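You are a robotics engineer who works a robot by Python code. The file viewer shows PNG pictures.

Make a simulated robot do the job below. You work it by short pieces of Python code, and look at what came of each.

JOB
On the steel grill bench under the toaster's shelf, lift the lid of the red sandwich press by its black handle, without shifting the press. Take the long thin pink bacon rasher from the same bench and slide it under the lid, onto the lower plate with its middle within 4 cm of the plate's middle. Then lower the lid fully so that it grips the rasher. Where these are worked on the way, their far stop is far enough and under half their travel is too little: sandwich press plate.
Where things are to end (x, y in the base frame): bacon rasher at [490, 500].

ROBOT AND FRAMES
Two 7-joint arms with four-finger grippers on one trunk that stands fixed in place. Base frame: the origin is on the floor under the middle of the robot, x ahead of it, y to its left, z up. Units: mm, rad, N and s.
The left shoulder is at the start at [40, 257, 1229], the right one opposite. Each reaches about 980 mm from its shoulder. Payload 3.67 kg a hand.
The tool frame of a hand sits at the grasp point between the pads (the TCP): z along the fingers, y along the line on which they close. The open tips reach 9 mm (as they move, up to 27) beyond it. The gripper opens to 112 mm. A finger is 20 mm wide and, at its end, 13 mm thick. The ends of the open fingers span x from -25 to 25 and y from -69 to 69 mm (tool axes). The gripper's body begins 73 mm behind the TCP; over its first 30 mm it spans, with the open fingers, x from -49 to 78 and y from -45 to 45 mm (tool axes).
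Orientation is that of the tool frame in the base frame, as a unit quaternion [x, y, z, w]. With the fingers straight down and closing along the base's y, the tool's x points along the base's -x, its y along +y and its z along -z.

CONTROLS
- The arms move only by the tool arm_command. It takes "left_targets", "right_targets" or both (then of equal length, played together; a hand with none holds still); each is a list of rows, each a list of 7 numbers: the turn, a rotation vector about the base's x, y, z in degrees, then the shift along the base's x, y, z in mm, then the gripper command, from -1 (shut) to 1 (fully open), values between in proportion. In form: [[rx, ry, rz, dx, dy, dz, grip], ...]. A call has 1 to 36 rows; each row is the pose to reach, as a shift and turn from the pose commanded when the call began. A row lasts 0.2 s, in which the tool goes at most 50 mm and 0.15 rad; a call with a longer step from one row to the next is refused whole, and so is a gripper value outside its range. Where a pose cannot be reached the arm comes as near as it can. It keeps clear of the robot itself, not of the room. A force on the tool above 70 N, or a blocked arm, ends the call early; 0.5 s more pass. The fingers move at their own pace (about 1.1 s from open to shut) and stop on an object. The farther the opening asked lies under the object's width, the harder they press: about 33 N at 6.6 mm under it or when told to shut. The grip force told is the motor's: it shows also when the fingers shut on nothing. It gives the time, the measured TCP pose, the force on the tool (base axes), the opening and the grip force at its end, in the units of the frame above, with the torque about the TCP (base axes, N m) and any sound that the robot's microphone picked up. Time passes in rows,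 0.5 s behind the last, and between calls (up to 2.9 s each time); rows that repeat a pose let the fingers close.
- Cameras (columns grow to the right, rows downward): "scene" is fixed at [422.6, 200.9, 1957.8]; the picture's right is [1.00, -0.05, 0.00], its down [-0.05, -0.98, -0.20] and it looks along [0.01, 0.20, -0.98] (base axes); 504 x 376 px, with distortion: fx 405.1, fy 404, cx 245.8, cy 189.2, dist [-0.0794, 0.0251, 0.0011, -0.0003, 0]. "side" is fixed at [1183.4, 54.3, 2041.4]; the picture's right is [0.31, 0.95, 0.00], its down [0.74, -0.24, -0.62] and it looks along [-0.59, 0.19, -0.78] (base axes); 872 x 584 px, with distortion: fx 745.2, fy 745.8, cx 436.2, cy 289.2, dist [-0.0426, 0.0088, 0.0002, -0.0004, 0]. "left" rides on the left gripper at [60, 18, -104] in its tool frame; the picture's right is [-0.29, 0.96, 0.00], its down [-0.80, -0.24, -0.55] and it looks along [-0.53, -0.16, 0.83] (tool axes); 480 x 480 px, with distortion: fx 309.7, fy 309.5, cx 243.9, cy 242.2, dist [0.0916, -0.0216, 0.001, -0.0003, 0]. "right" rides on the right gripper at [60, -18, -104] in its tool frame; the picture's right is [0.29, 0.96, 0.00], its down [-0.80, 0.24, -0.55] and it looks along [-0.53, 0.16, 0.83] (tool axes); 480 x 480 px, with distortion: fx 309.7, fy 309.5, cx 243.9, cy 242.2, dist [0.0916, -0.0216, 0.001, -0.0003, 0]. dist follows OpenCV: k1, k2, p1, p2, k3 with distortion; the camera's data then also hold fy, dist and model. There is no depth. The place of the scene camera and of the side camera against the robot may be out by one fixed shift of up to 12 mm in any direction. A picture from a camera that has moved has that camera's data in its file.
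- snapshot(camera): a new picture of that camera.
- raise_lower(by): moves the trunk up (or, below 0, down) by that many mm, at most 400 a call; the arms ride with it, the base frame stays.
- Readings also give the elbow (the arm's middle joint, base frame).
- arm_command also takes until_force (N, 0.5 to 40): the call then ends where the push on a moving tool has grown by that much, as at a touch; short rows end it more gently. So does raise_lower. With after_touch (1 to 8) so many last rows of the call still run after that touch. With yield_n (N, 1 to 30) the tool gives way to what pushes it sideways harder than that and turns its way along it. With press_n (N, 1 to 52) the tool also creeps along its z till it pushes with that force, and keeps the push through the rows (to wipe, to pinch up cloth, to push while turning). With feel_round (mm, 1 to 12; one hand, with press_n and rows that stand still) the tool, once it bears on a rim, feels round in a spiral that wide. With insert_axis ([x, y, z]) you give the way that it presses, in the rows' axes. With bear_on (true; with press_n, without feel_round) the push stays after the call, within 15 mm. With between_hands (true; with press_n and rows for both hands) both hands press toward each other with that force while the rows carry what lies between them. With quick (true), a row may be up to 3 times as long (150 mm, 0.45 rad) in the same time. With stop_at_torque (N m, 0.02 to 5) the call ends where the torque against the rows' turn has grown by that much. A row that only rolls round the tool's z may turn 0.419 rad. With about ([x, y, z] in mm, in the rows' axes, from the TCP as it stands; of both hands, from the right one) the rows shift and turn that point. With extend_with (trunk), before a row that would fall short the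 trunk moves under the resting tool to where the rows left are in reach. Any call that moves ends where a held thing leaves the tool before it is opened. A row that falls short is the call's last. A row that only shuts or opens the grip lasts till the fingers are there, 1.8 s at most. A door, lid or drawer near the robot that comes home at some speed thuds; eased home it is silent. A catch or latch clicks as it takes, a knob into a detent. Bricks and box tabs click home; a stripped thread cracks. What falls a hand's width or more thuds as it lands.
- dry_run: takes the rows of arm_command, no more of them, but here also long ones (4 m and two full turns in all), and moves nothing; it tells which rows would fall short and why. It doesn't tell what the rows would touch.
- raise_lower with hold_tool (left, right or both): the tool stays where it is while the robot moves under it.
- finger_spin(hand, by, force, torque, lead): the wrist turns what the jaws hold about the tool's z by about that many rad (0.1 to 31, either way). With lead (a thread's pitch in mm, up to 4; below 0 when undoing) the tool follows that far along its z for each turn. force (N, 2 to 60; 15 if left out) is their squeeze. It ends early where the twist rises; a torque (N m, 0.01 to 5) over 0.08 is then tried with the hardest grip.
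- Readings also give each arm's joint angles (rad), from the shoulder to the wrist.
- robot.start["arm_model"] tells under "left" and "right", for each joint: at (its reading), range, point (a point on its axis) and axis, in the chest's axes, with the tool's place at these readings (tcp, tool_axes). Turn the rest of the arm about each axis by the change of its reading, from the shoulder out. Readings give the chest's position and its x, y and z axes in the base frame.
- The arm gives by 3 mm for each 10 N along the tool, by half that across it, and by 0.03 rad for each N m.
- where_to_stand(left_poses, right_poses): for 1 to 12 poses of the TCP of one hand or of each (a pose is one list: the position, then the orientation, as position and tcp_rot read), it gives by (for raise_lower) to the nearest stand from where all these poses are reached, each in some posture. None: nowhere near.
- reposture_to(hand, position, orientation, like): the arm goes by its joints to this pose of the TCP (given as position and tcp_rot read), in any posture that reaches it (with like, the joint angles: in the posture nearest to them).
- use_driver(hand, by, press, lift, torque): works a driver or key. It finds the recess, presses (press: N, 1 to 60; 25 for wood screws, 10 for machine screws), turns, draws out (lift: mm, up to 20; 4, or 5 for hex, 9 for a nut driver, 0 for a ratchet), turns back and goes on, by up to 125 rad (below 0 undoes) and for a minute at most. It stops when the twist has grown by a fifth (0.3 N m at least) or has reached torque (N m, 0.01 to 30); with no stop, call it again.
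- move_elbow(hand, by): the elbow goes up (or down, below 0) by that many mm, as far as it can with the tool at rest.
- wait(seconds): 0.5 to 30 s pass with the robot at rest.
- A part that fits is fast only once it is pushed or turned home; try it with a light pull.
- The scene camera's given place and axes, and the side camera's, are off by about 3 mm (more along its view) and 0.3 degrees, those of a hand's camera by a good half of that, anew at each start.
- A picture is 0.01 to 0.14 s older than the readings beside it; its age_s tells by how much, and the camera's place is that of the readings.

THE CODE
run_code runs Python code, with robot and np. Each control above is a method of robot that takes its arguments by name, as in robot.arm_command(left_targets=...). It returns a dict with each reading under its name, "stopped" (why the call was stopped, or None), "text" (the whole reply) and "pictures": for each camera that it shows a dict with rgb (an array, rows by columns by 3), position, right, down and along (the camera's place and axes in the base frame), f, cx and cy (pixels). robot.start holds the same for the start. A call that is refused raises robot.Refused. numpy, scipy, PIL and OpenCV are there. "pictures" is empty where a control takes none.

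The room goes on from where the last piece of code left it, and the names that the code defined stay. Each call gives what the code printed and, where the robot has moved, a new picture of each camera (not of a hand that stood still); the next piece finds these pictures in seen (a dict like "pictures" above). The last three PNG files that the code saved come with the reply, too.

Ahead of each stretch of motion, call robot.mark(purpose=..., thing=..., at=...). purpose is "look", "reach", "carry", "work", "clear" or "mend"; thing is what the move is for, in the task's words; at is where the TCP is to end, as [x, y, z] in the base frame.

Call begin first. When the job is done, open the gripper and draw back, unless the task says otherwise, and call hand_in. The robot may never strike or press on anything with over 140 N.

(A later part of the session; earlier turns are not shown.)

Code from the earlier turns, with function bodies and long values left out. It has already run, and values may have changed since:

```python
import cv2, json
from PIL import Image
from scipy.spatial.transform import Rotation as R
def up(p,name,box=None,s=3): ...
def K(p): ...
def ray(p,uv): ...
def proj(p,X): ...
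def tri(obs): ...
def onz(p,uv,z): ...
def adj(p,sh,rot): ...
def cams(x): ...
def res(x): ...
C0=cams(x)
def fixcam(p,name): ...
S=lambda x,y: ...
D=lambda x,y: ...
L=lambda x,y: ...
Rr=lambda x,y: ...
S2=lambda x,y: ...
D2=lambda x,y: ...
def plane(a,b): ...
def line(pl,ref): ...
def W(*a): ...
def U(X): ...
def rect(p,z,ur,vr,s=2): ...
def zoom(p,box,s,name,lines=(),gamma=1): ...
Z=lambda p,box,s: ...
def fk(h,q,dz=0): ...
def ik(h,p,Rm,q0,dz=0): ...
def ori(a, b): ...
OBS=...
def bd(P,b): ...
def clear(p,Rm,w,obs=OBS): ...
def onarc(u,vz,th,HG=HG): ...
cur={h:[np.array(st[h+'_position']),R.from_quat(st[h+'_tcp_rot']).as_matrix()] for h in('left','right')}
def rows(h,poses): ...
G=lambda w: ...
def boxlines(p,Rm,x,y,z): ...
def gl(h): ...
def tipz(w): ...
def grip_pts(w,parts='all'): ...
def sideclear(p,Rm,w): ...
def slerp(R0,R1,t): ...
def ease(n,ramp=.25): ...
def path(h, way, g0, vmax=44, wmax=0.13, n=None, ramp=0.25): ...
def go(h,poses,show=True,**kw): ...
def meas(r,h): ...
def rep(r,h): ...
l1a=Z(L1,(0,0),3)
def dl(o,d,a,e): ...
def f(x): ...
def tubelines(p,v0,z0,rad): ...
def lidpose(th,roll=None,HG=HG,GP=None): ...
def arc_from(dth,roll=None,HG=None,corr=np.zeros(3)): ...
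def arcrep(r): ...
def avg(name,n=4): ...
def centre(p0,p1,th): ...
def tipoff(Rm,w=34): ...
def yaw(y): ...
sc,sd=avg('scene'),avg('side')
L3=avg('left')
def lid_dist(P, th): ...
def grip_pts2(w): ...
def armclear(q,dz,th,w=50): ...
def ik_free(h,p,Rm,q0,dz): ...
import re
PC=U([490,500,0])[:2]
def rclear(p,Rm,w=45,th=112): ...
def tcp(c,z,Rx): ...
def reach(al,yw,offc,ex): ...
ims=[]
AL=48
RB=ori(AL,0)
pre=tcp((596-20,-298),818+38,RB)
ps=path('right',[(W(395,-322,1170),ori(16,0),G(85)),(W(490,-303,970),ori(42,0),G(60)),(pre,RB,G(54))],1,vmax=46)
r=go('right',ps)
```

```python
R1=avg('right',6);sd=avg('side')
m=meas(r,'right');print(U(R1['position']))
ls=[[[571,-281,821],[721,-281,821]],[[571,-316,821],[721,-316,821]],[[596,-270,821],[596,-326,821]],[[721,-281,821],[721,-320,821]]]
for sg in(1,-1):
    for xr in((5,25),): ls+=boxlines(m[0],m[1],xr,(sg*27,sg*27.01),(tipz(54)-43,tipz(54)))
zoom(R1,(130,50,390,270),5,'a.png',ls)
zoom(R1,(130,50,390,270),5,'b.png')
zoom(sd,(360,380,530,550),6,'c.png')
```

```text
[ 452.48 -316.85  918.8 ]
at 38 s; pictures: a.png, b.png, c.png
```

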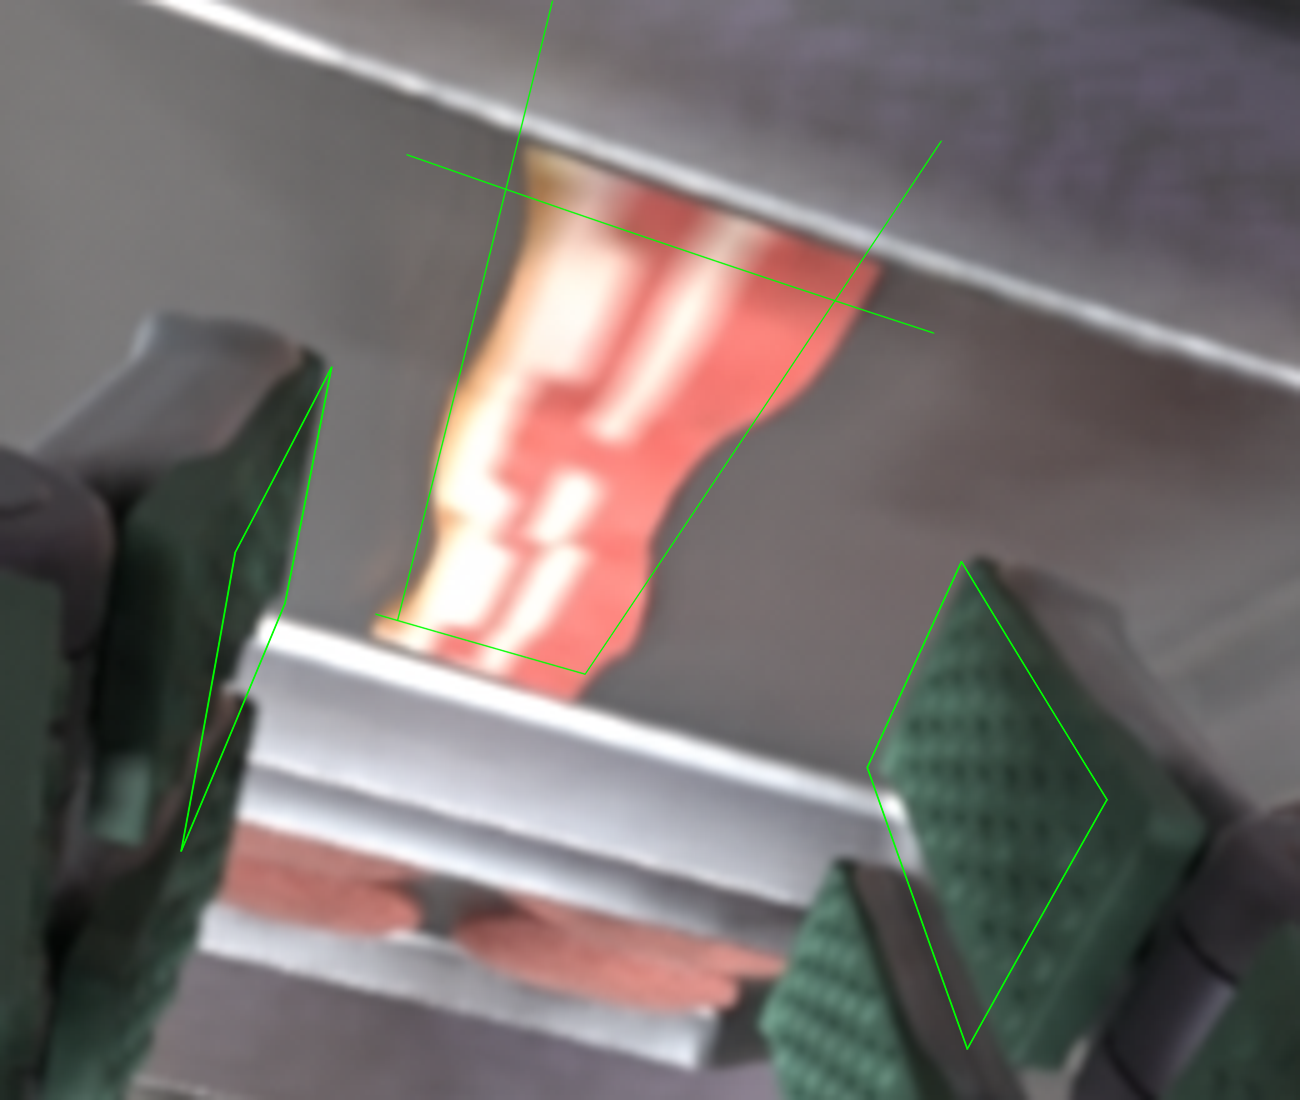

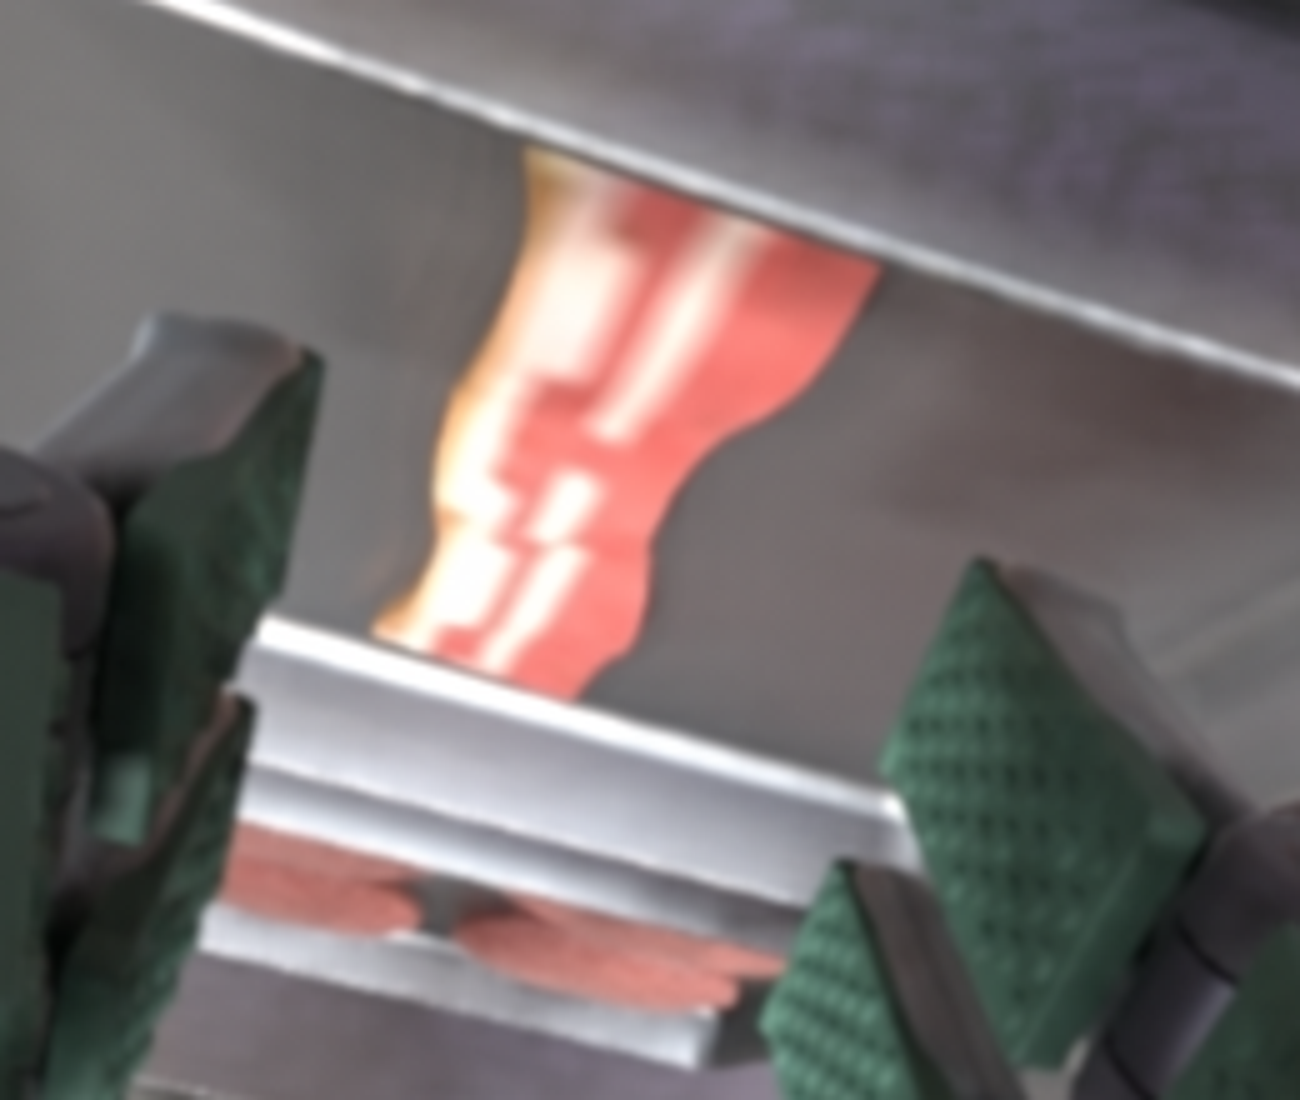

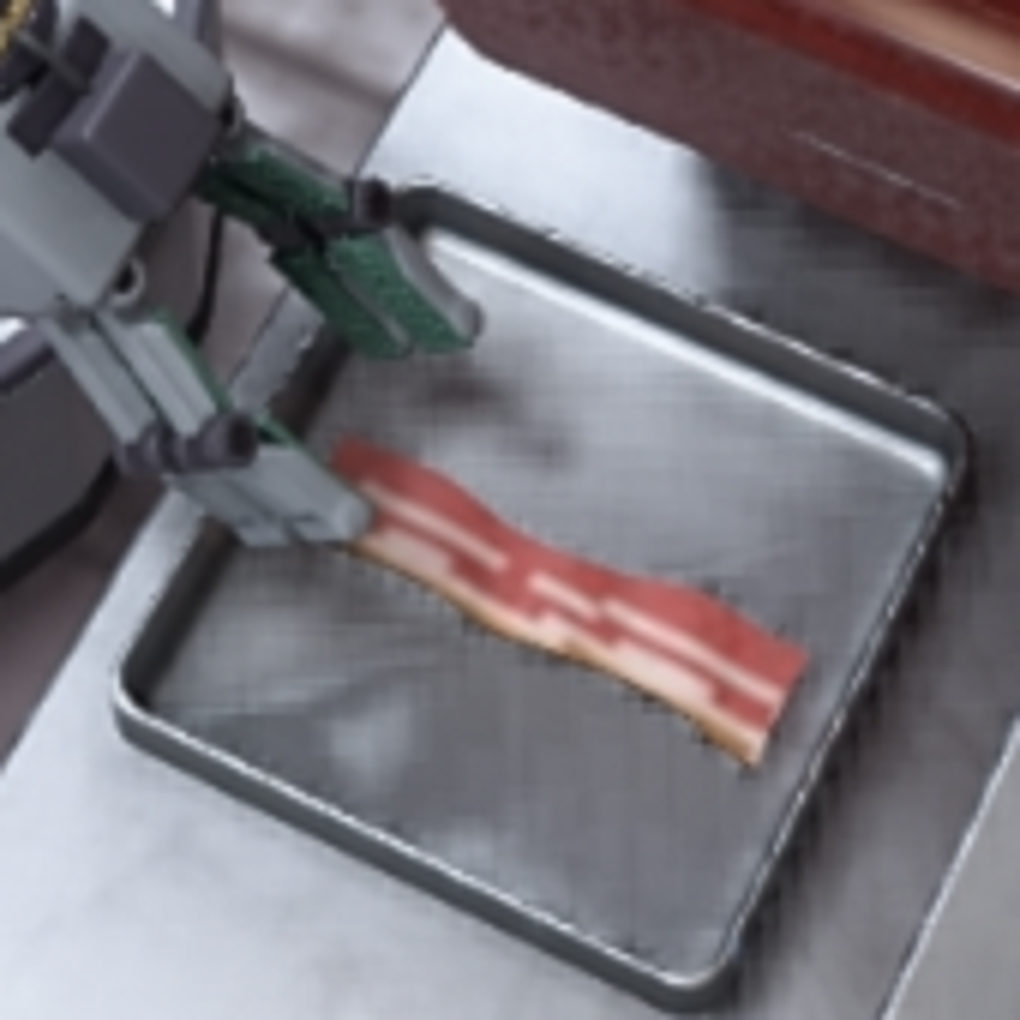

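```python
r1=Z(R1,(130,50),5);d3=Z(sd,(360,380),6)
for k,v in {'streak end':[r1(612,440),d3(503,564)],'streak start':[r1(580,476),d3(532,578)],'far -v':[r1(374,632),d3(752,765)],'far +v':[r1(574,702),d3(809,656)]}.items():
    X,e=tri(v);print(k,U(X),e)
for a in (r1(700,186),r1(300,50)):
    o,d=ray(*a);o=U(o);d=U(d);print('rim',[(o+d*(u-o[0])/d[0]).round(1) for u in(553,557,561)])
for z in(822,825):print([U(onz(*r1(*p),z)) for p in[(530,215),(855,315),(500,310),(800,390)]])
```

```text
streak end [ 630.57 -297.45  823.68] [1.4, 1.4]
streak start [ 640.2  -298.71  824.84] [0.7, 0.7]
far -v [ 720.47 -320.34  824.13] [1.0, 1.0]
far +v [ 721.42 -283.35  825.89] [1.8, 1.8]
rim [array([ 553. , -303.1,  845.3]), array([ 557. , -302.5,  842.4]), array([ 561. , -302. ,  839.5])]
rim [array([ 553. , -331.6,  845.8]), array([ 557. , -332.2,  842.9]), array([ 561. , -332.8,  840. ])]
[array([ 597.16, -313.06,  822.  ]), array([ 595.77, -278.63,  822.  ]), array([ 614.86, -313.4 ,  822.  ]), array([ 611.57, -278.85,  822.  ])]
[array([ 592.67, -313.18,  825.  ]), array([ 591.33, -279.81,  825.  ]), array([ 609.83, -313.51,  825.  ]), array([ 606.64, -280.03,  825.  ])]
at 38 s; pictures: none, as the robot has not moved
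```

```python
offR=meas(r,'right')[0]-cur['right'][0]
def tp(u,v,z): return tcp((u,v),z,RB)-offR
ps=[(tp(585,-297.5,849),RB,G(50)),(tp(593,-297.3,839),RB,G(50)),(tp(596,-297.3,830),RB,G(50))]+[(tp(596,-297.3,z),RB,G(50)) for z in np.arange(827,811,-2)]
r=go('right',ps,until_force=2.5)
m=meas(r,'right');print('corner',U(m[0]+tipoff(m[1],50)),np.degrees(U(R.from_matrix(m[1]@RB.T).as_rotvec())))
```

```text
stopped stopped in row 9 (right hand): the force on the tool changed by as much as was asked; the commanded pose now lies on the row's line, as far along as the tool got t 41.0 uvz [ 595.31 -296.77  860.2 ] F [ 0.14 -0.   -0.1 ] T [-0.03  0.03  0.02] w 50.2 0.1 q [1.381, 0.105, -1.859, 1.372, -2.436, 0.599, -2.133] elbow [  87. -457. 1148.] chest [5.0, 2.4, 1222.9]
["right joints allow a turn about the tool's z of: [6.109, -2.094]", "stopped in row 9 (right hand): the force on the tool changed by as much as was asked; the commanded pose now lies on the row's line, as far along as the tool got"]
corner [ 597.62 -296.76  824.36] [0.   0.2  0.28]
at 41 s; pictures: scene, right, side
```

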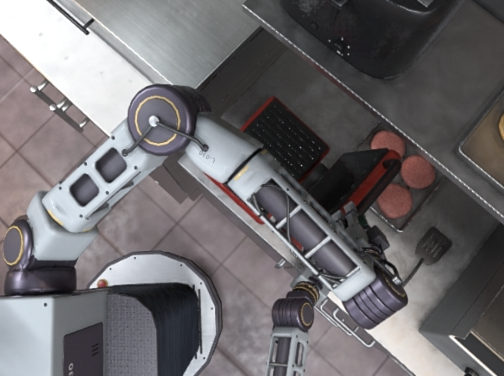

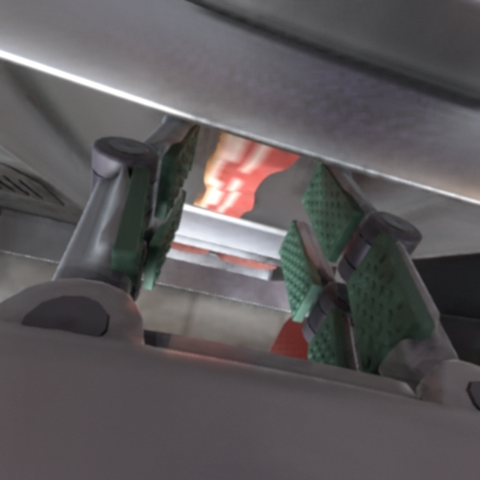

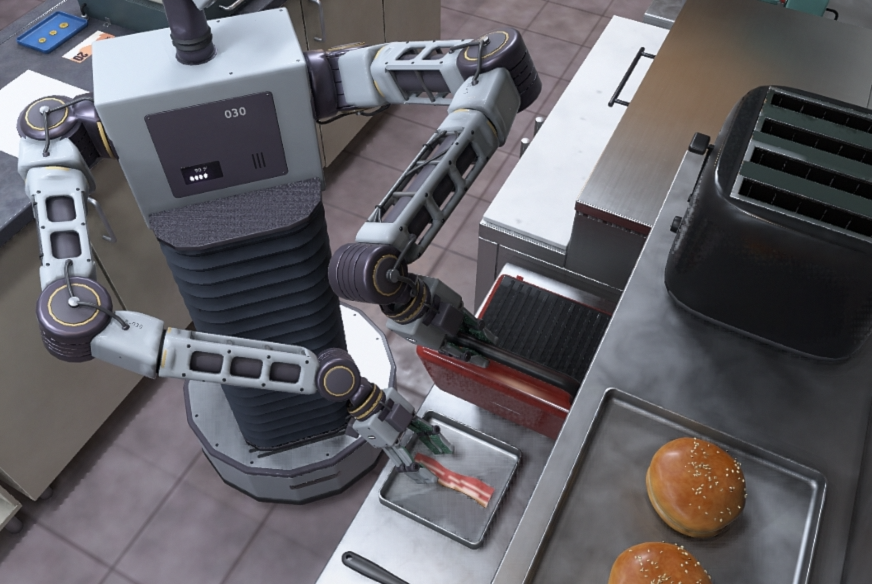

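```python
p=cur['right'][0]+[0,0,-2.5];Rm=cur['right'][1]
r=go('right',[(p,Rm,G(50))]*3)
m=meas(r,'right');print('corner',U(m[0]+tipoff(m[1],50)))
R2=avg('right',4);sd=avg('side')
zoom(R2,(130,80,390,270),5,'a.png',gamma=.8)
zoom(sd,(370,400,510,530),8,'c.png')
```

```text
err [0.07 0.07 2.4 ] [-0.05 -0.25 -0.09]
stopped None t 41.7 uvz [ 595.38 -296.7   860.1 ] F [-1.48  0.35  3.4 ] T [-0.04  0.03 -0.03] w 50.2 0.6 q [1.379, 0.105, -1.857, 1.37, -2.44, 0.597, -2.131] elbow [  87. -460. 1146.] chest [4.7, 2.4, 1223.0]
["right joints allow a turn about the tool's z of: [6.109, -2.094]"]
corner [ 597.85 -296.73  824.27]
at 42 s; pictures: scene, side, a.png, c.png
```

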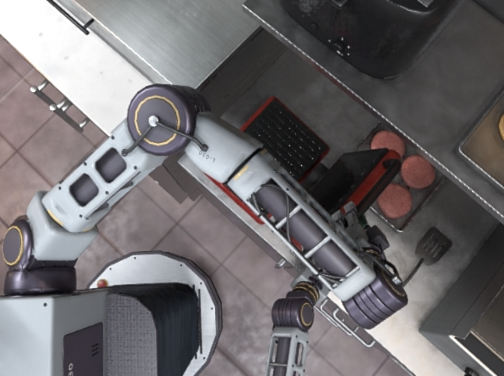

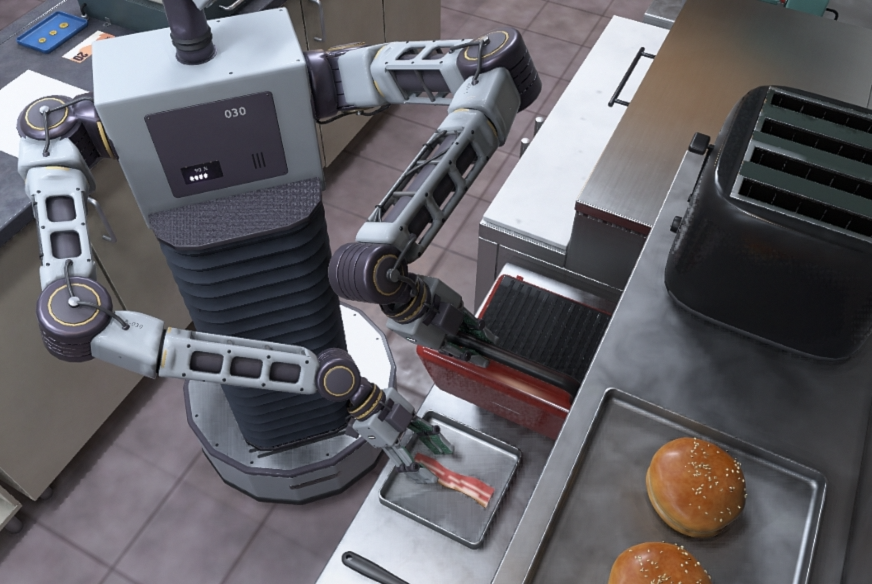

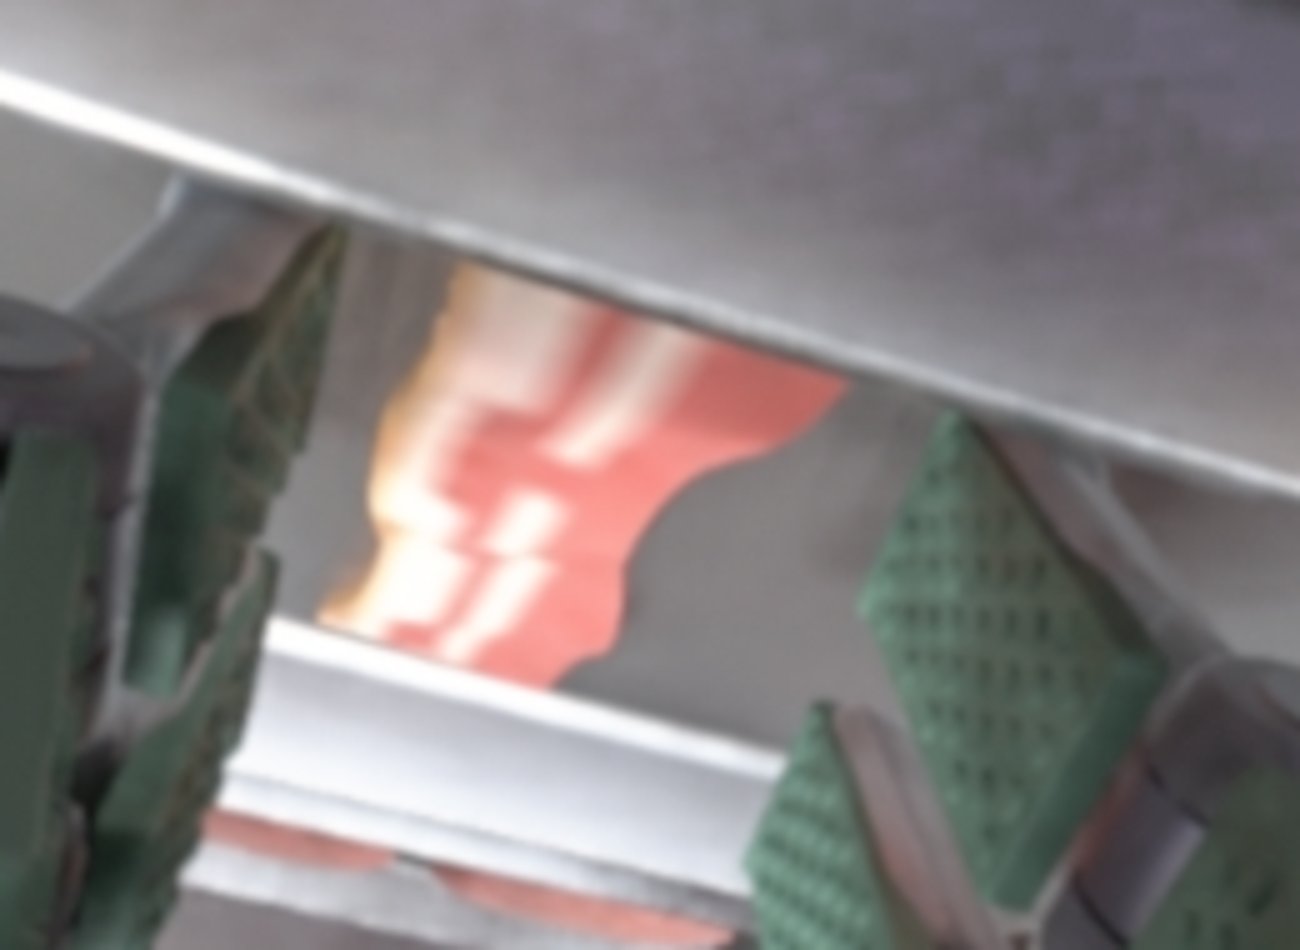

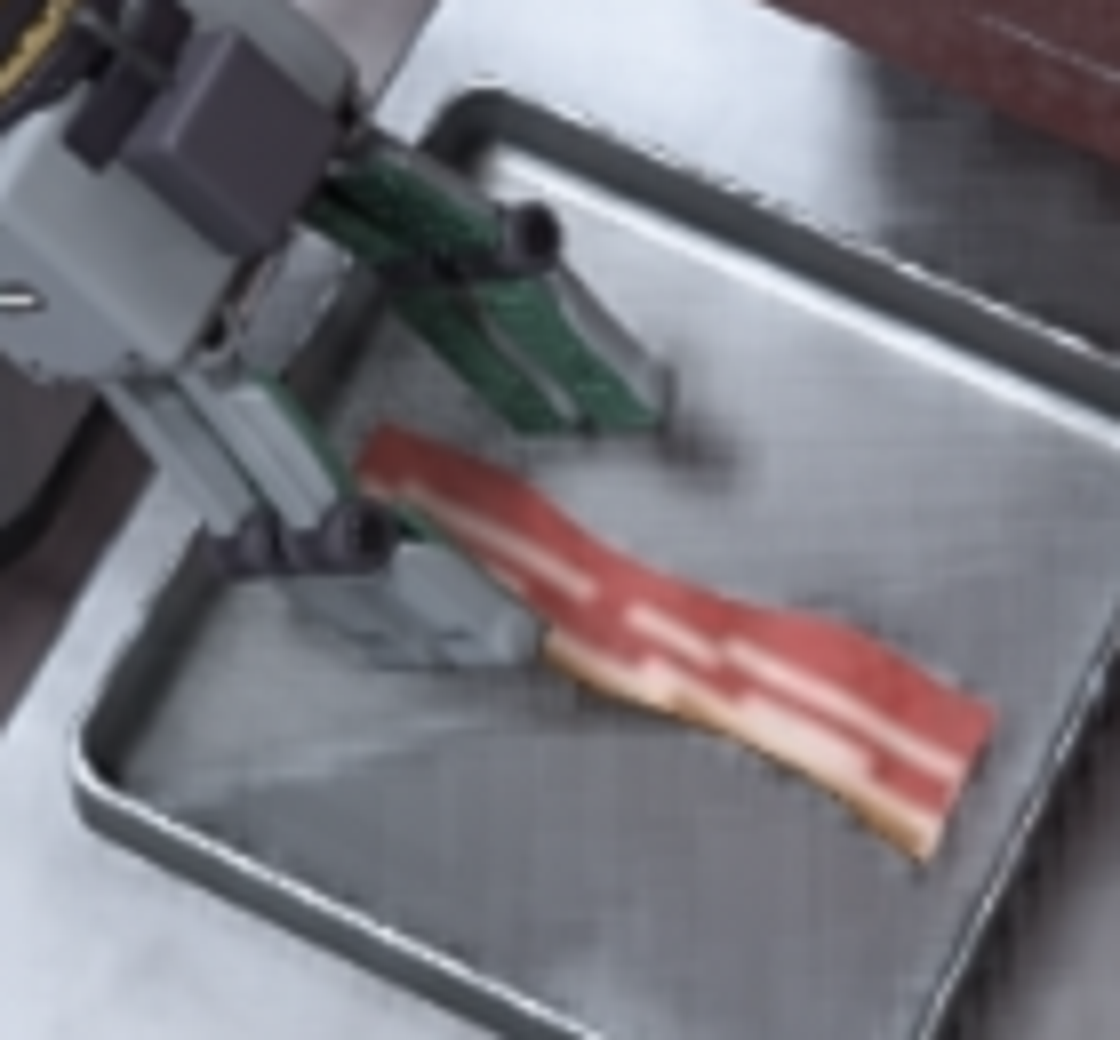

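```python
p=cur['right'][0]+[0,0,1.0];Rm=cur['right'][1]
r=go('right',[(p,Rm,G(43)),(p,Rm,G(37)),(p,Rm,G(30)),(p,Rm,G(30)),(p,Rm,G(30))])
m=meas(r,'right');print('corner',U(m[0]+tipoff(m[1],35)))
R3=avg('right',4);sd=avg('side')
zoom(R3,(130,80,390,270),5,'a.png',gamma=.8)
zoom(sd,(370,400,510,530),8,'c.png')
```

```text
err [0.99 0.99 2.7 ] [-0.06 -0.14  0.02]
stopped None t 43.0 uvz [ 596.3  -295.78  861.4 ] F [ 0.21 -0.35  4.6 ] T [-0.01  0.02 -0.03] w 34.2 15.2 q [1.381, 0.105, -1.859, 1.372, -2.438, 0.599, -2.133] elbow [  86. -456. 1150.] chest [4.6, 2.4, 1223.0]
["right joints allow a turn about the tool's z of: [6.109, -2.094]"]
corner [ 599.48 -295.8   824.86]
at 43 s; pictures: scene, right, side, a.png, c.png
```

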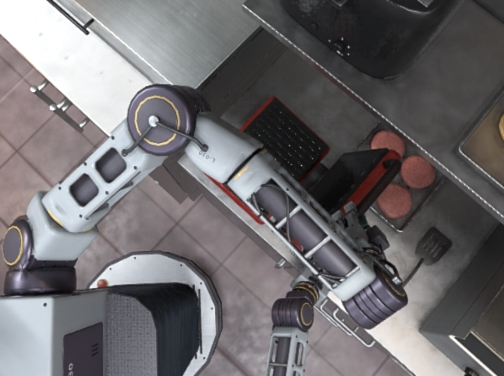

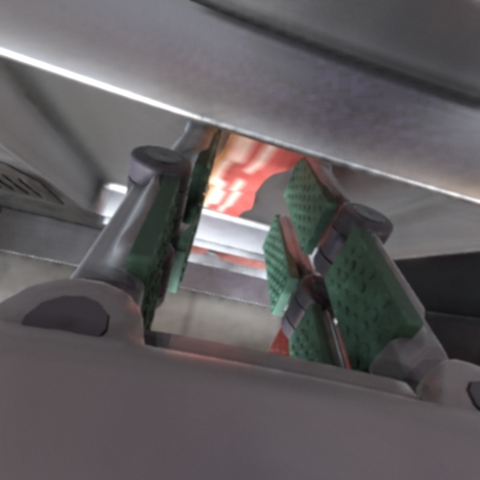

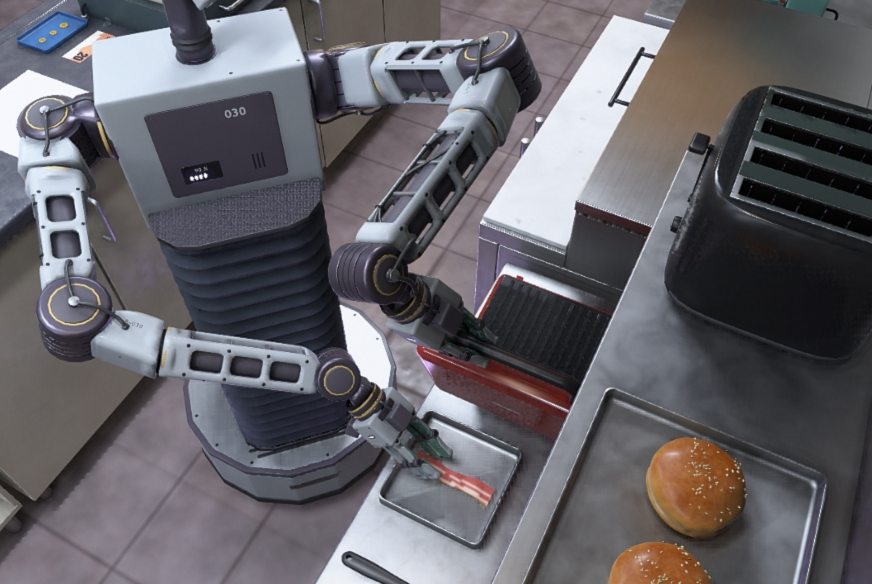

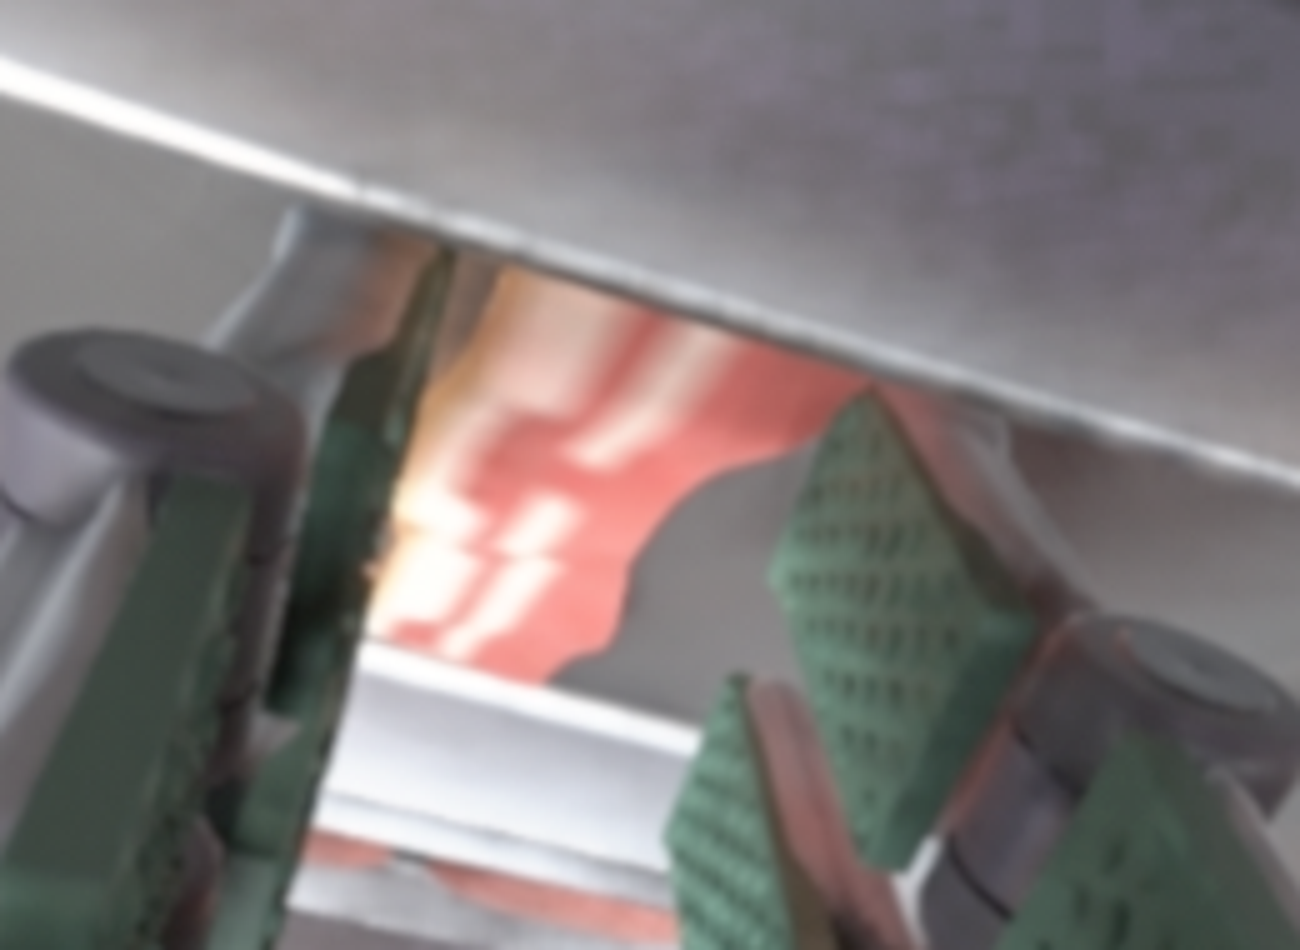

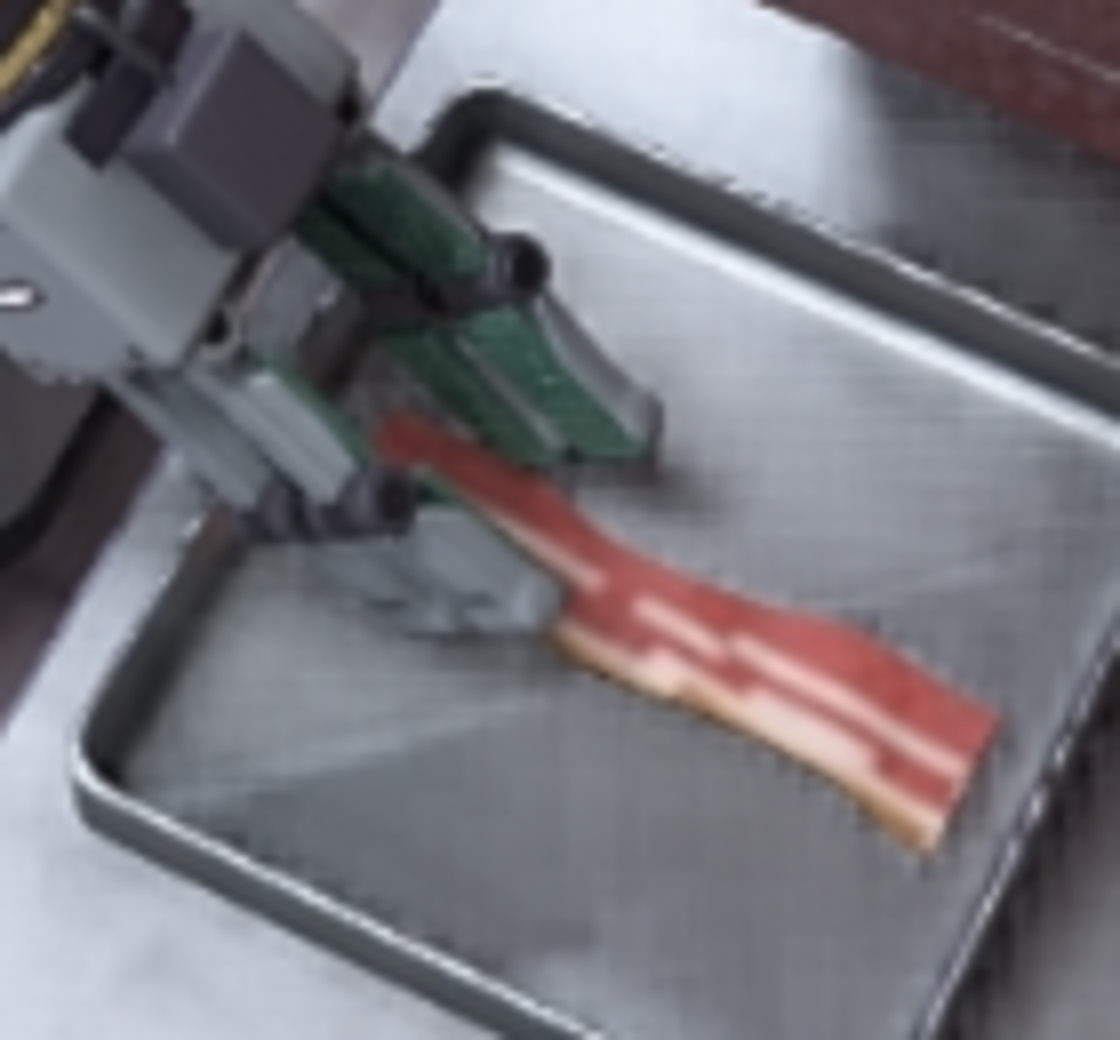

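```python
GB=G(30)
p0,Rm=cur['right'];PICK=meas(r,'right')
robot.mark(purpose='carry',thing='bacon rasher',at=list(tcp(PC-47*np.array([np.cos(.35),np.sin(.35)]),872,yaw(20)@RB)))
r=go('right',[(p0+W(du,0,dz),Rm,GB) for du,dz in[(0,5),(0,15),(-2,29),(-6,41),(-9,47)]])
R4=avg('right',4);sd=avg('side')
zoom(R4,(130,50,390,270),5,'a.png',gamma=.8)
zoom(sd,(370,390,520,530),8,'c.png')
```

```text
err [-0.19  0.42  0.3 ] [-0.04 -0.1  -0.02]
stopped None t 44.5 uvz [ 586.12 -296.35  906.  ] F [ 0.21  0.35 -0.3 ] T [-0.02 -0.04 -0.05] w 34.2 14.9 q [1.457, 0.154, -1.834, 1.48, -2.377, 0.656, -2.14] elbow [  78. -473. 1172.] chest [5.0, 2.4, 1222.9]
["right joints allow a turn about the tool's z of: [6.109, -2.094]"]
at 44 s; pictures: scene, right, side, a.png, c.png
```

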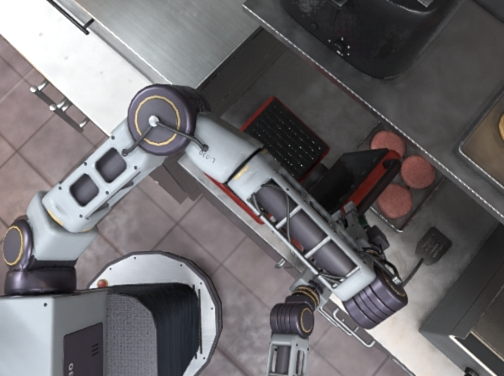

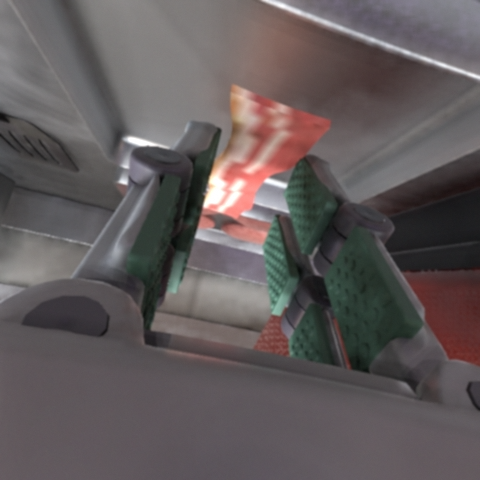

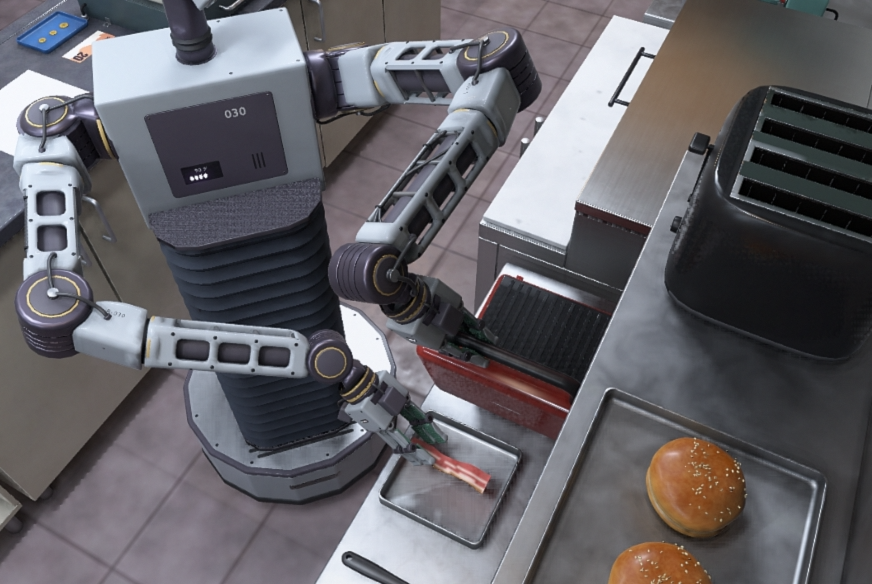

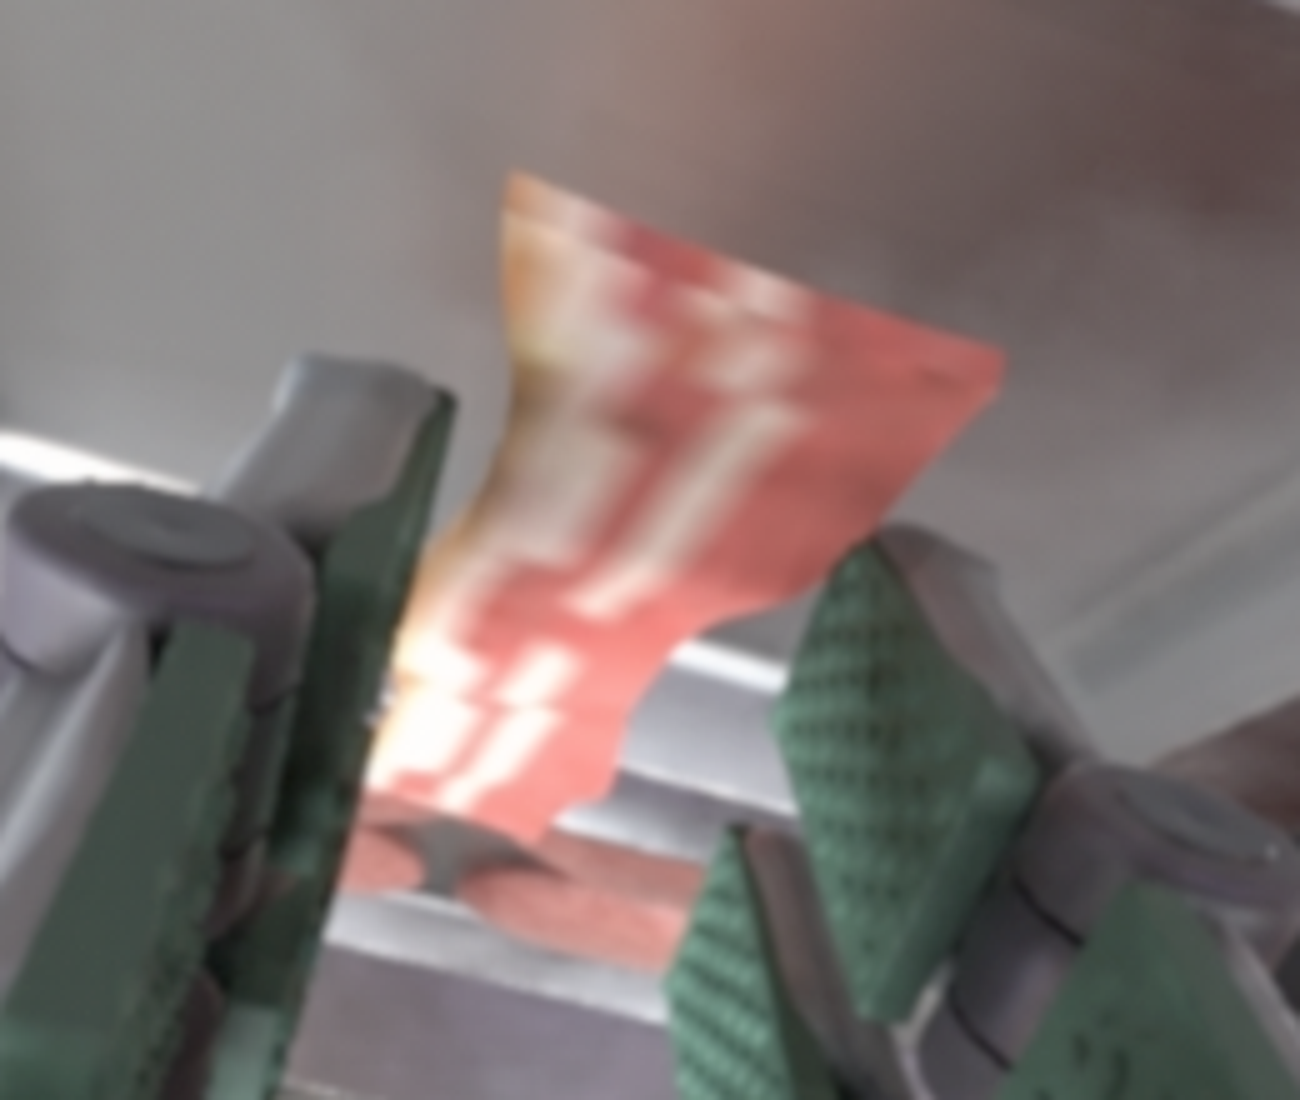

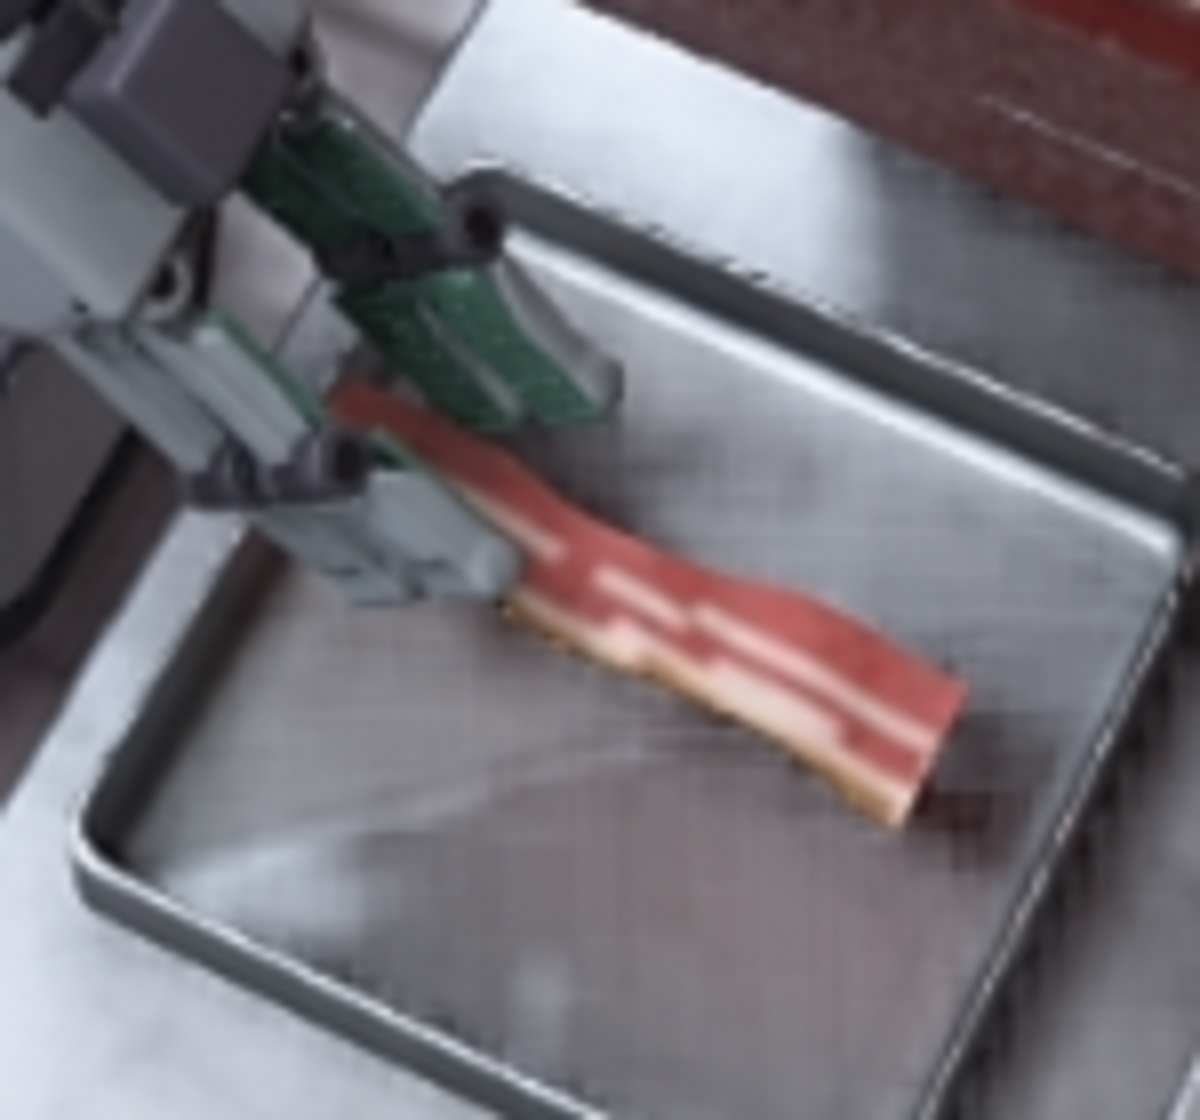

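```python
# plate corners from earlier pictures
l3=Z(L3,(0,0),3)
scq=Z(sc,(190,80),5)
sdq=Z(sd,(400,250),4)
for k,v in {'far hinge corner':[l3(770,268),scq(682,338)],'near handle corner':[l1a(305,52),sdq(414,100)],'far handle corner':[l1a(718,715),scq(428,92)]}.items():
    X,e=tri(v);print(k,U(X),e)
# rasher in the tool frame
m=meas(r,'right');r4=Z(R4,(130,50),5);d4=Z(sd,(370,390),8)
for k,v in {'streak end':[r4(596,607),d4(560,552)],'far +v':[r4(538,843),d4(968,688)]}.items():
    X,e=tri(v);print(k,U(X),U(X-m[0]),e)
BC=PICK[1].T@(W(646.5,-297.5,823.5)-PICK[0])
BP=np.array([PICK[1].T@(W(u,v,z)-PICK[0]) for u in np.linspace(571,722,9) for v in(-320,-277) for z in(820,826)])
BOXES={'base':((552,848),(-99,119),(815,871)),'tower':((610,790),(-137,-95),(815,912)),'tray':((553,740),(-392,-203),(815,843)),'bench':OBS['bench']}
def cclear(p,Rm,w=35):
    b=U(BP@Rm.T+p);g=U(grip_pts2(w)@Rm.T+p);wr=U(p-Rm[:,2]*221)
    return round(lid_dist(b,112).min()),round(lid_dist(g,112).min()),round(lid_dist(wr[None],112).min()-55),round(min(bd(np.vstack([b,g]),x) for x in BOXES.values()))
def plan(YW,tgt,hov=18):
    Rc=cur['right'][1];Rp=yaw(YW)@Rc
    pl=W(*tgt,0)-Rp@BC;pl[2]=871+37.2
    way=[(W(490,-288,932),Rc,GB),(W(418,-245,942),yaw(2)@Rc,GB),(W(402,-165,946),yaw(8)@Rc,GB),(W(425,-88,946),yaw(YW*.8)@Rc,GB),(W(520,-48,940),Rp,GB),(pl+[0,0,hov],Rp,GB)]
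    return path('right',way,GB,vmax=36,ramp=.2),pl,Rp
for YW in(18,21,24):
  for tgt in(PC,PC-5,PC-9):
    ps,pl,Rp=plan(YW,tgt)
    tx=robot.dry_run(right_targets=rows('right',ps+[(pl-[0,0,4],Rp,GB)]))['text']
    print(YW,tgt,len(ps),np.array([cclear(p,Rm) for p,Rm,g in ps]).min(0),tx[:150])
```

```text
far hinge corner [834.02 -95.16 868.52] [2.0, 2.0]
near handle corner [557.74 116.93 877.56] [2.4, 2.4]
far handle corner [848.26 107.28 864.66] [3.0, 3.0]
streak end [ 621.41 -295.51  869.01] [ 35.29   0.84 -36.99] [0.6, 0.6]
far +v [ 711.71 -284.99  872.77] [125.59  11.36 -33.23] [1.4, 1.4]
18 [700.04   7.07] 20 [22 42 72 13] right hand would fall short: row 20, 21 (row 20: the arm would meet the robot's body; short by 5.0 mm and 0.0 rad; the last pose is in reach with the 
18 [695.04   2.07] 19 [23 39 71 13] right hand would fall short: row 20 (row 20: the arm would meet the robot's body; short by 11.0 mm and 0.0 rad; the last pose is in reach with the tru
18 [691.04  -1.93] 19 [22 36 70 13] every row is in reach
21 [700.04   7.07] 20 [22 33 62 13] right hand would fall short: row 21 (row 21: the arm would meet the robot's body; short by 19.0 mm and 0.0 rad; the last pose is in reach with the tru
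21 [695.04   2.07] 19 [23 31 60 13] every row is in reach
21 [691.04  -1.93] 19 [23 28 60 13] every row is in reach
24 [700.04   7.07] 20 [23 24 51 13] right hand would fall short: row 21 (row 21: the arm would meet the robot's body; short by 15.0 mm and 0.0 rad; the last pose is in reach with the tru
24 [695.04   2.07] 19 [23 21 50 13] every row is in reach
24 [691.04  -1.93] 19 [23 20 49 13] every row is in reach
at 44 s; pictures: scene, side
```

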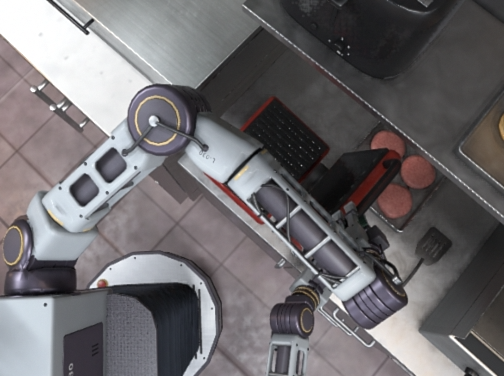

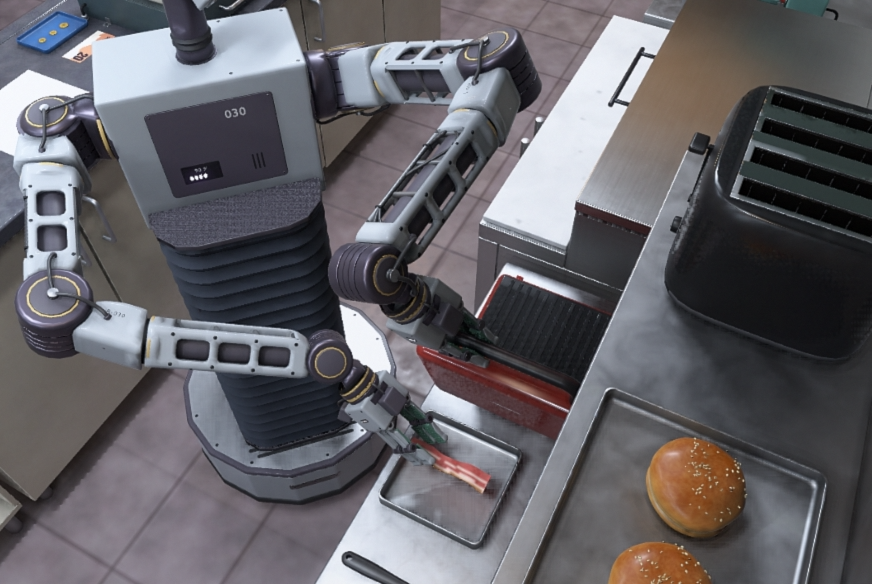

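```python
ps,pl,Rp=plan(22,PC-6,hov=24)
tx=robot.dry_run(right_targets=rows('right',ps+[(pl-[0,0,4],Rp,GB)]))['text'];print(tx,np.array([cclear(p,Rm) for p,Rm,g in ps]).min(0))
if 'short' not in tx:
    robot.mark(purpose='carry',thing='bacon rasher',at=list(pl))
    r=go('right',ps);rep(r,'left')
    m=meas(r,'right');print('rasher centre',U(m[0]+m[1]@BC))
```

```text
every row is in reach [23 27 59 19]
err [2.46 1.13 0.6 ] [ 0.26  0.13 -0.08]
stopped None t 48.7 uvz [649.41 -14.99 932.8 ] F [ 0.42 -0.71 -0.1 ] T [ 0.02 -0.01 -0.01] w 34.2 15.7 q [1.449, -0.393, -1.822, 1.115, -2.063, 0.581, -2.492] elbow [ 182. -312. 1177.] chest [7.0, 3.2, 1221.6]
["right joints allow a turn about the tool's z of: [1.571, -0.524]"]
stopped None t 48.7 uvz [ 639.37 -242.68 1164.  ] F [-0.57  0.99 -1.2 ] T [-0.02  0.06 -0.06] w 21.7 9.8 q [-1.002, 2.557, 1.103, 1.567, 1.527, -1.85, 1.494] elbow [ 518.   83. 1376.] chest [7.0, 3.2, 1221.6]
["right joints allow a turn about the tool's z of: [1.571, -0.524]"]
rasher centre [696.44   2.31 894.75]
at 49 s; pictures: scene, right, side
```

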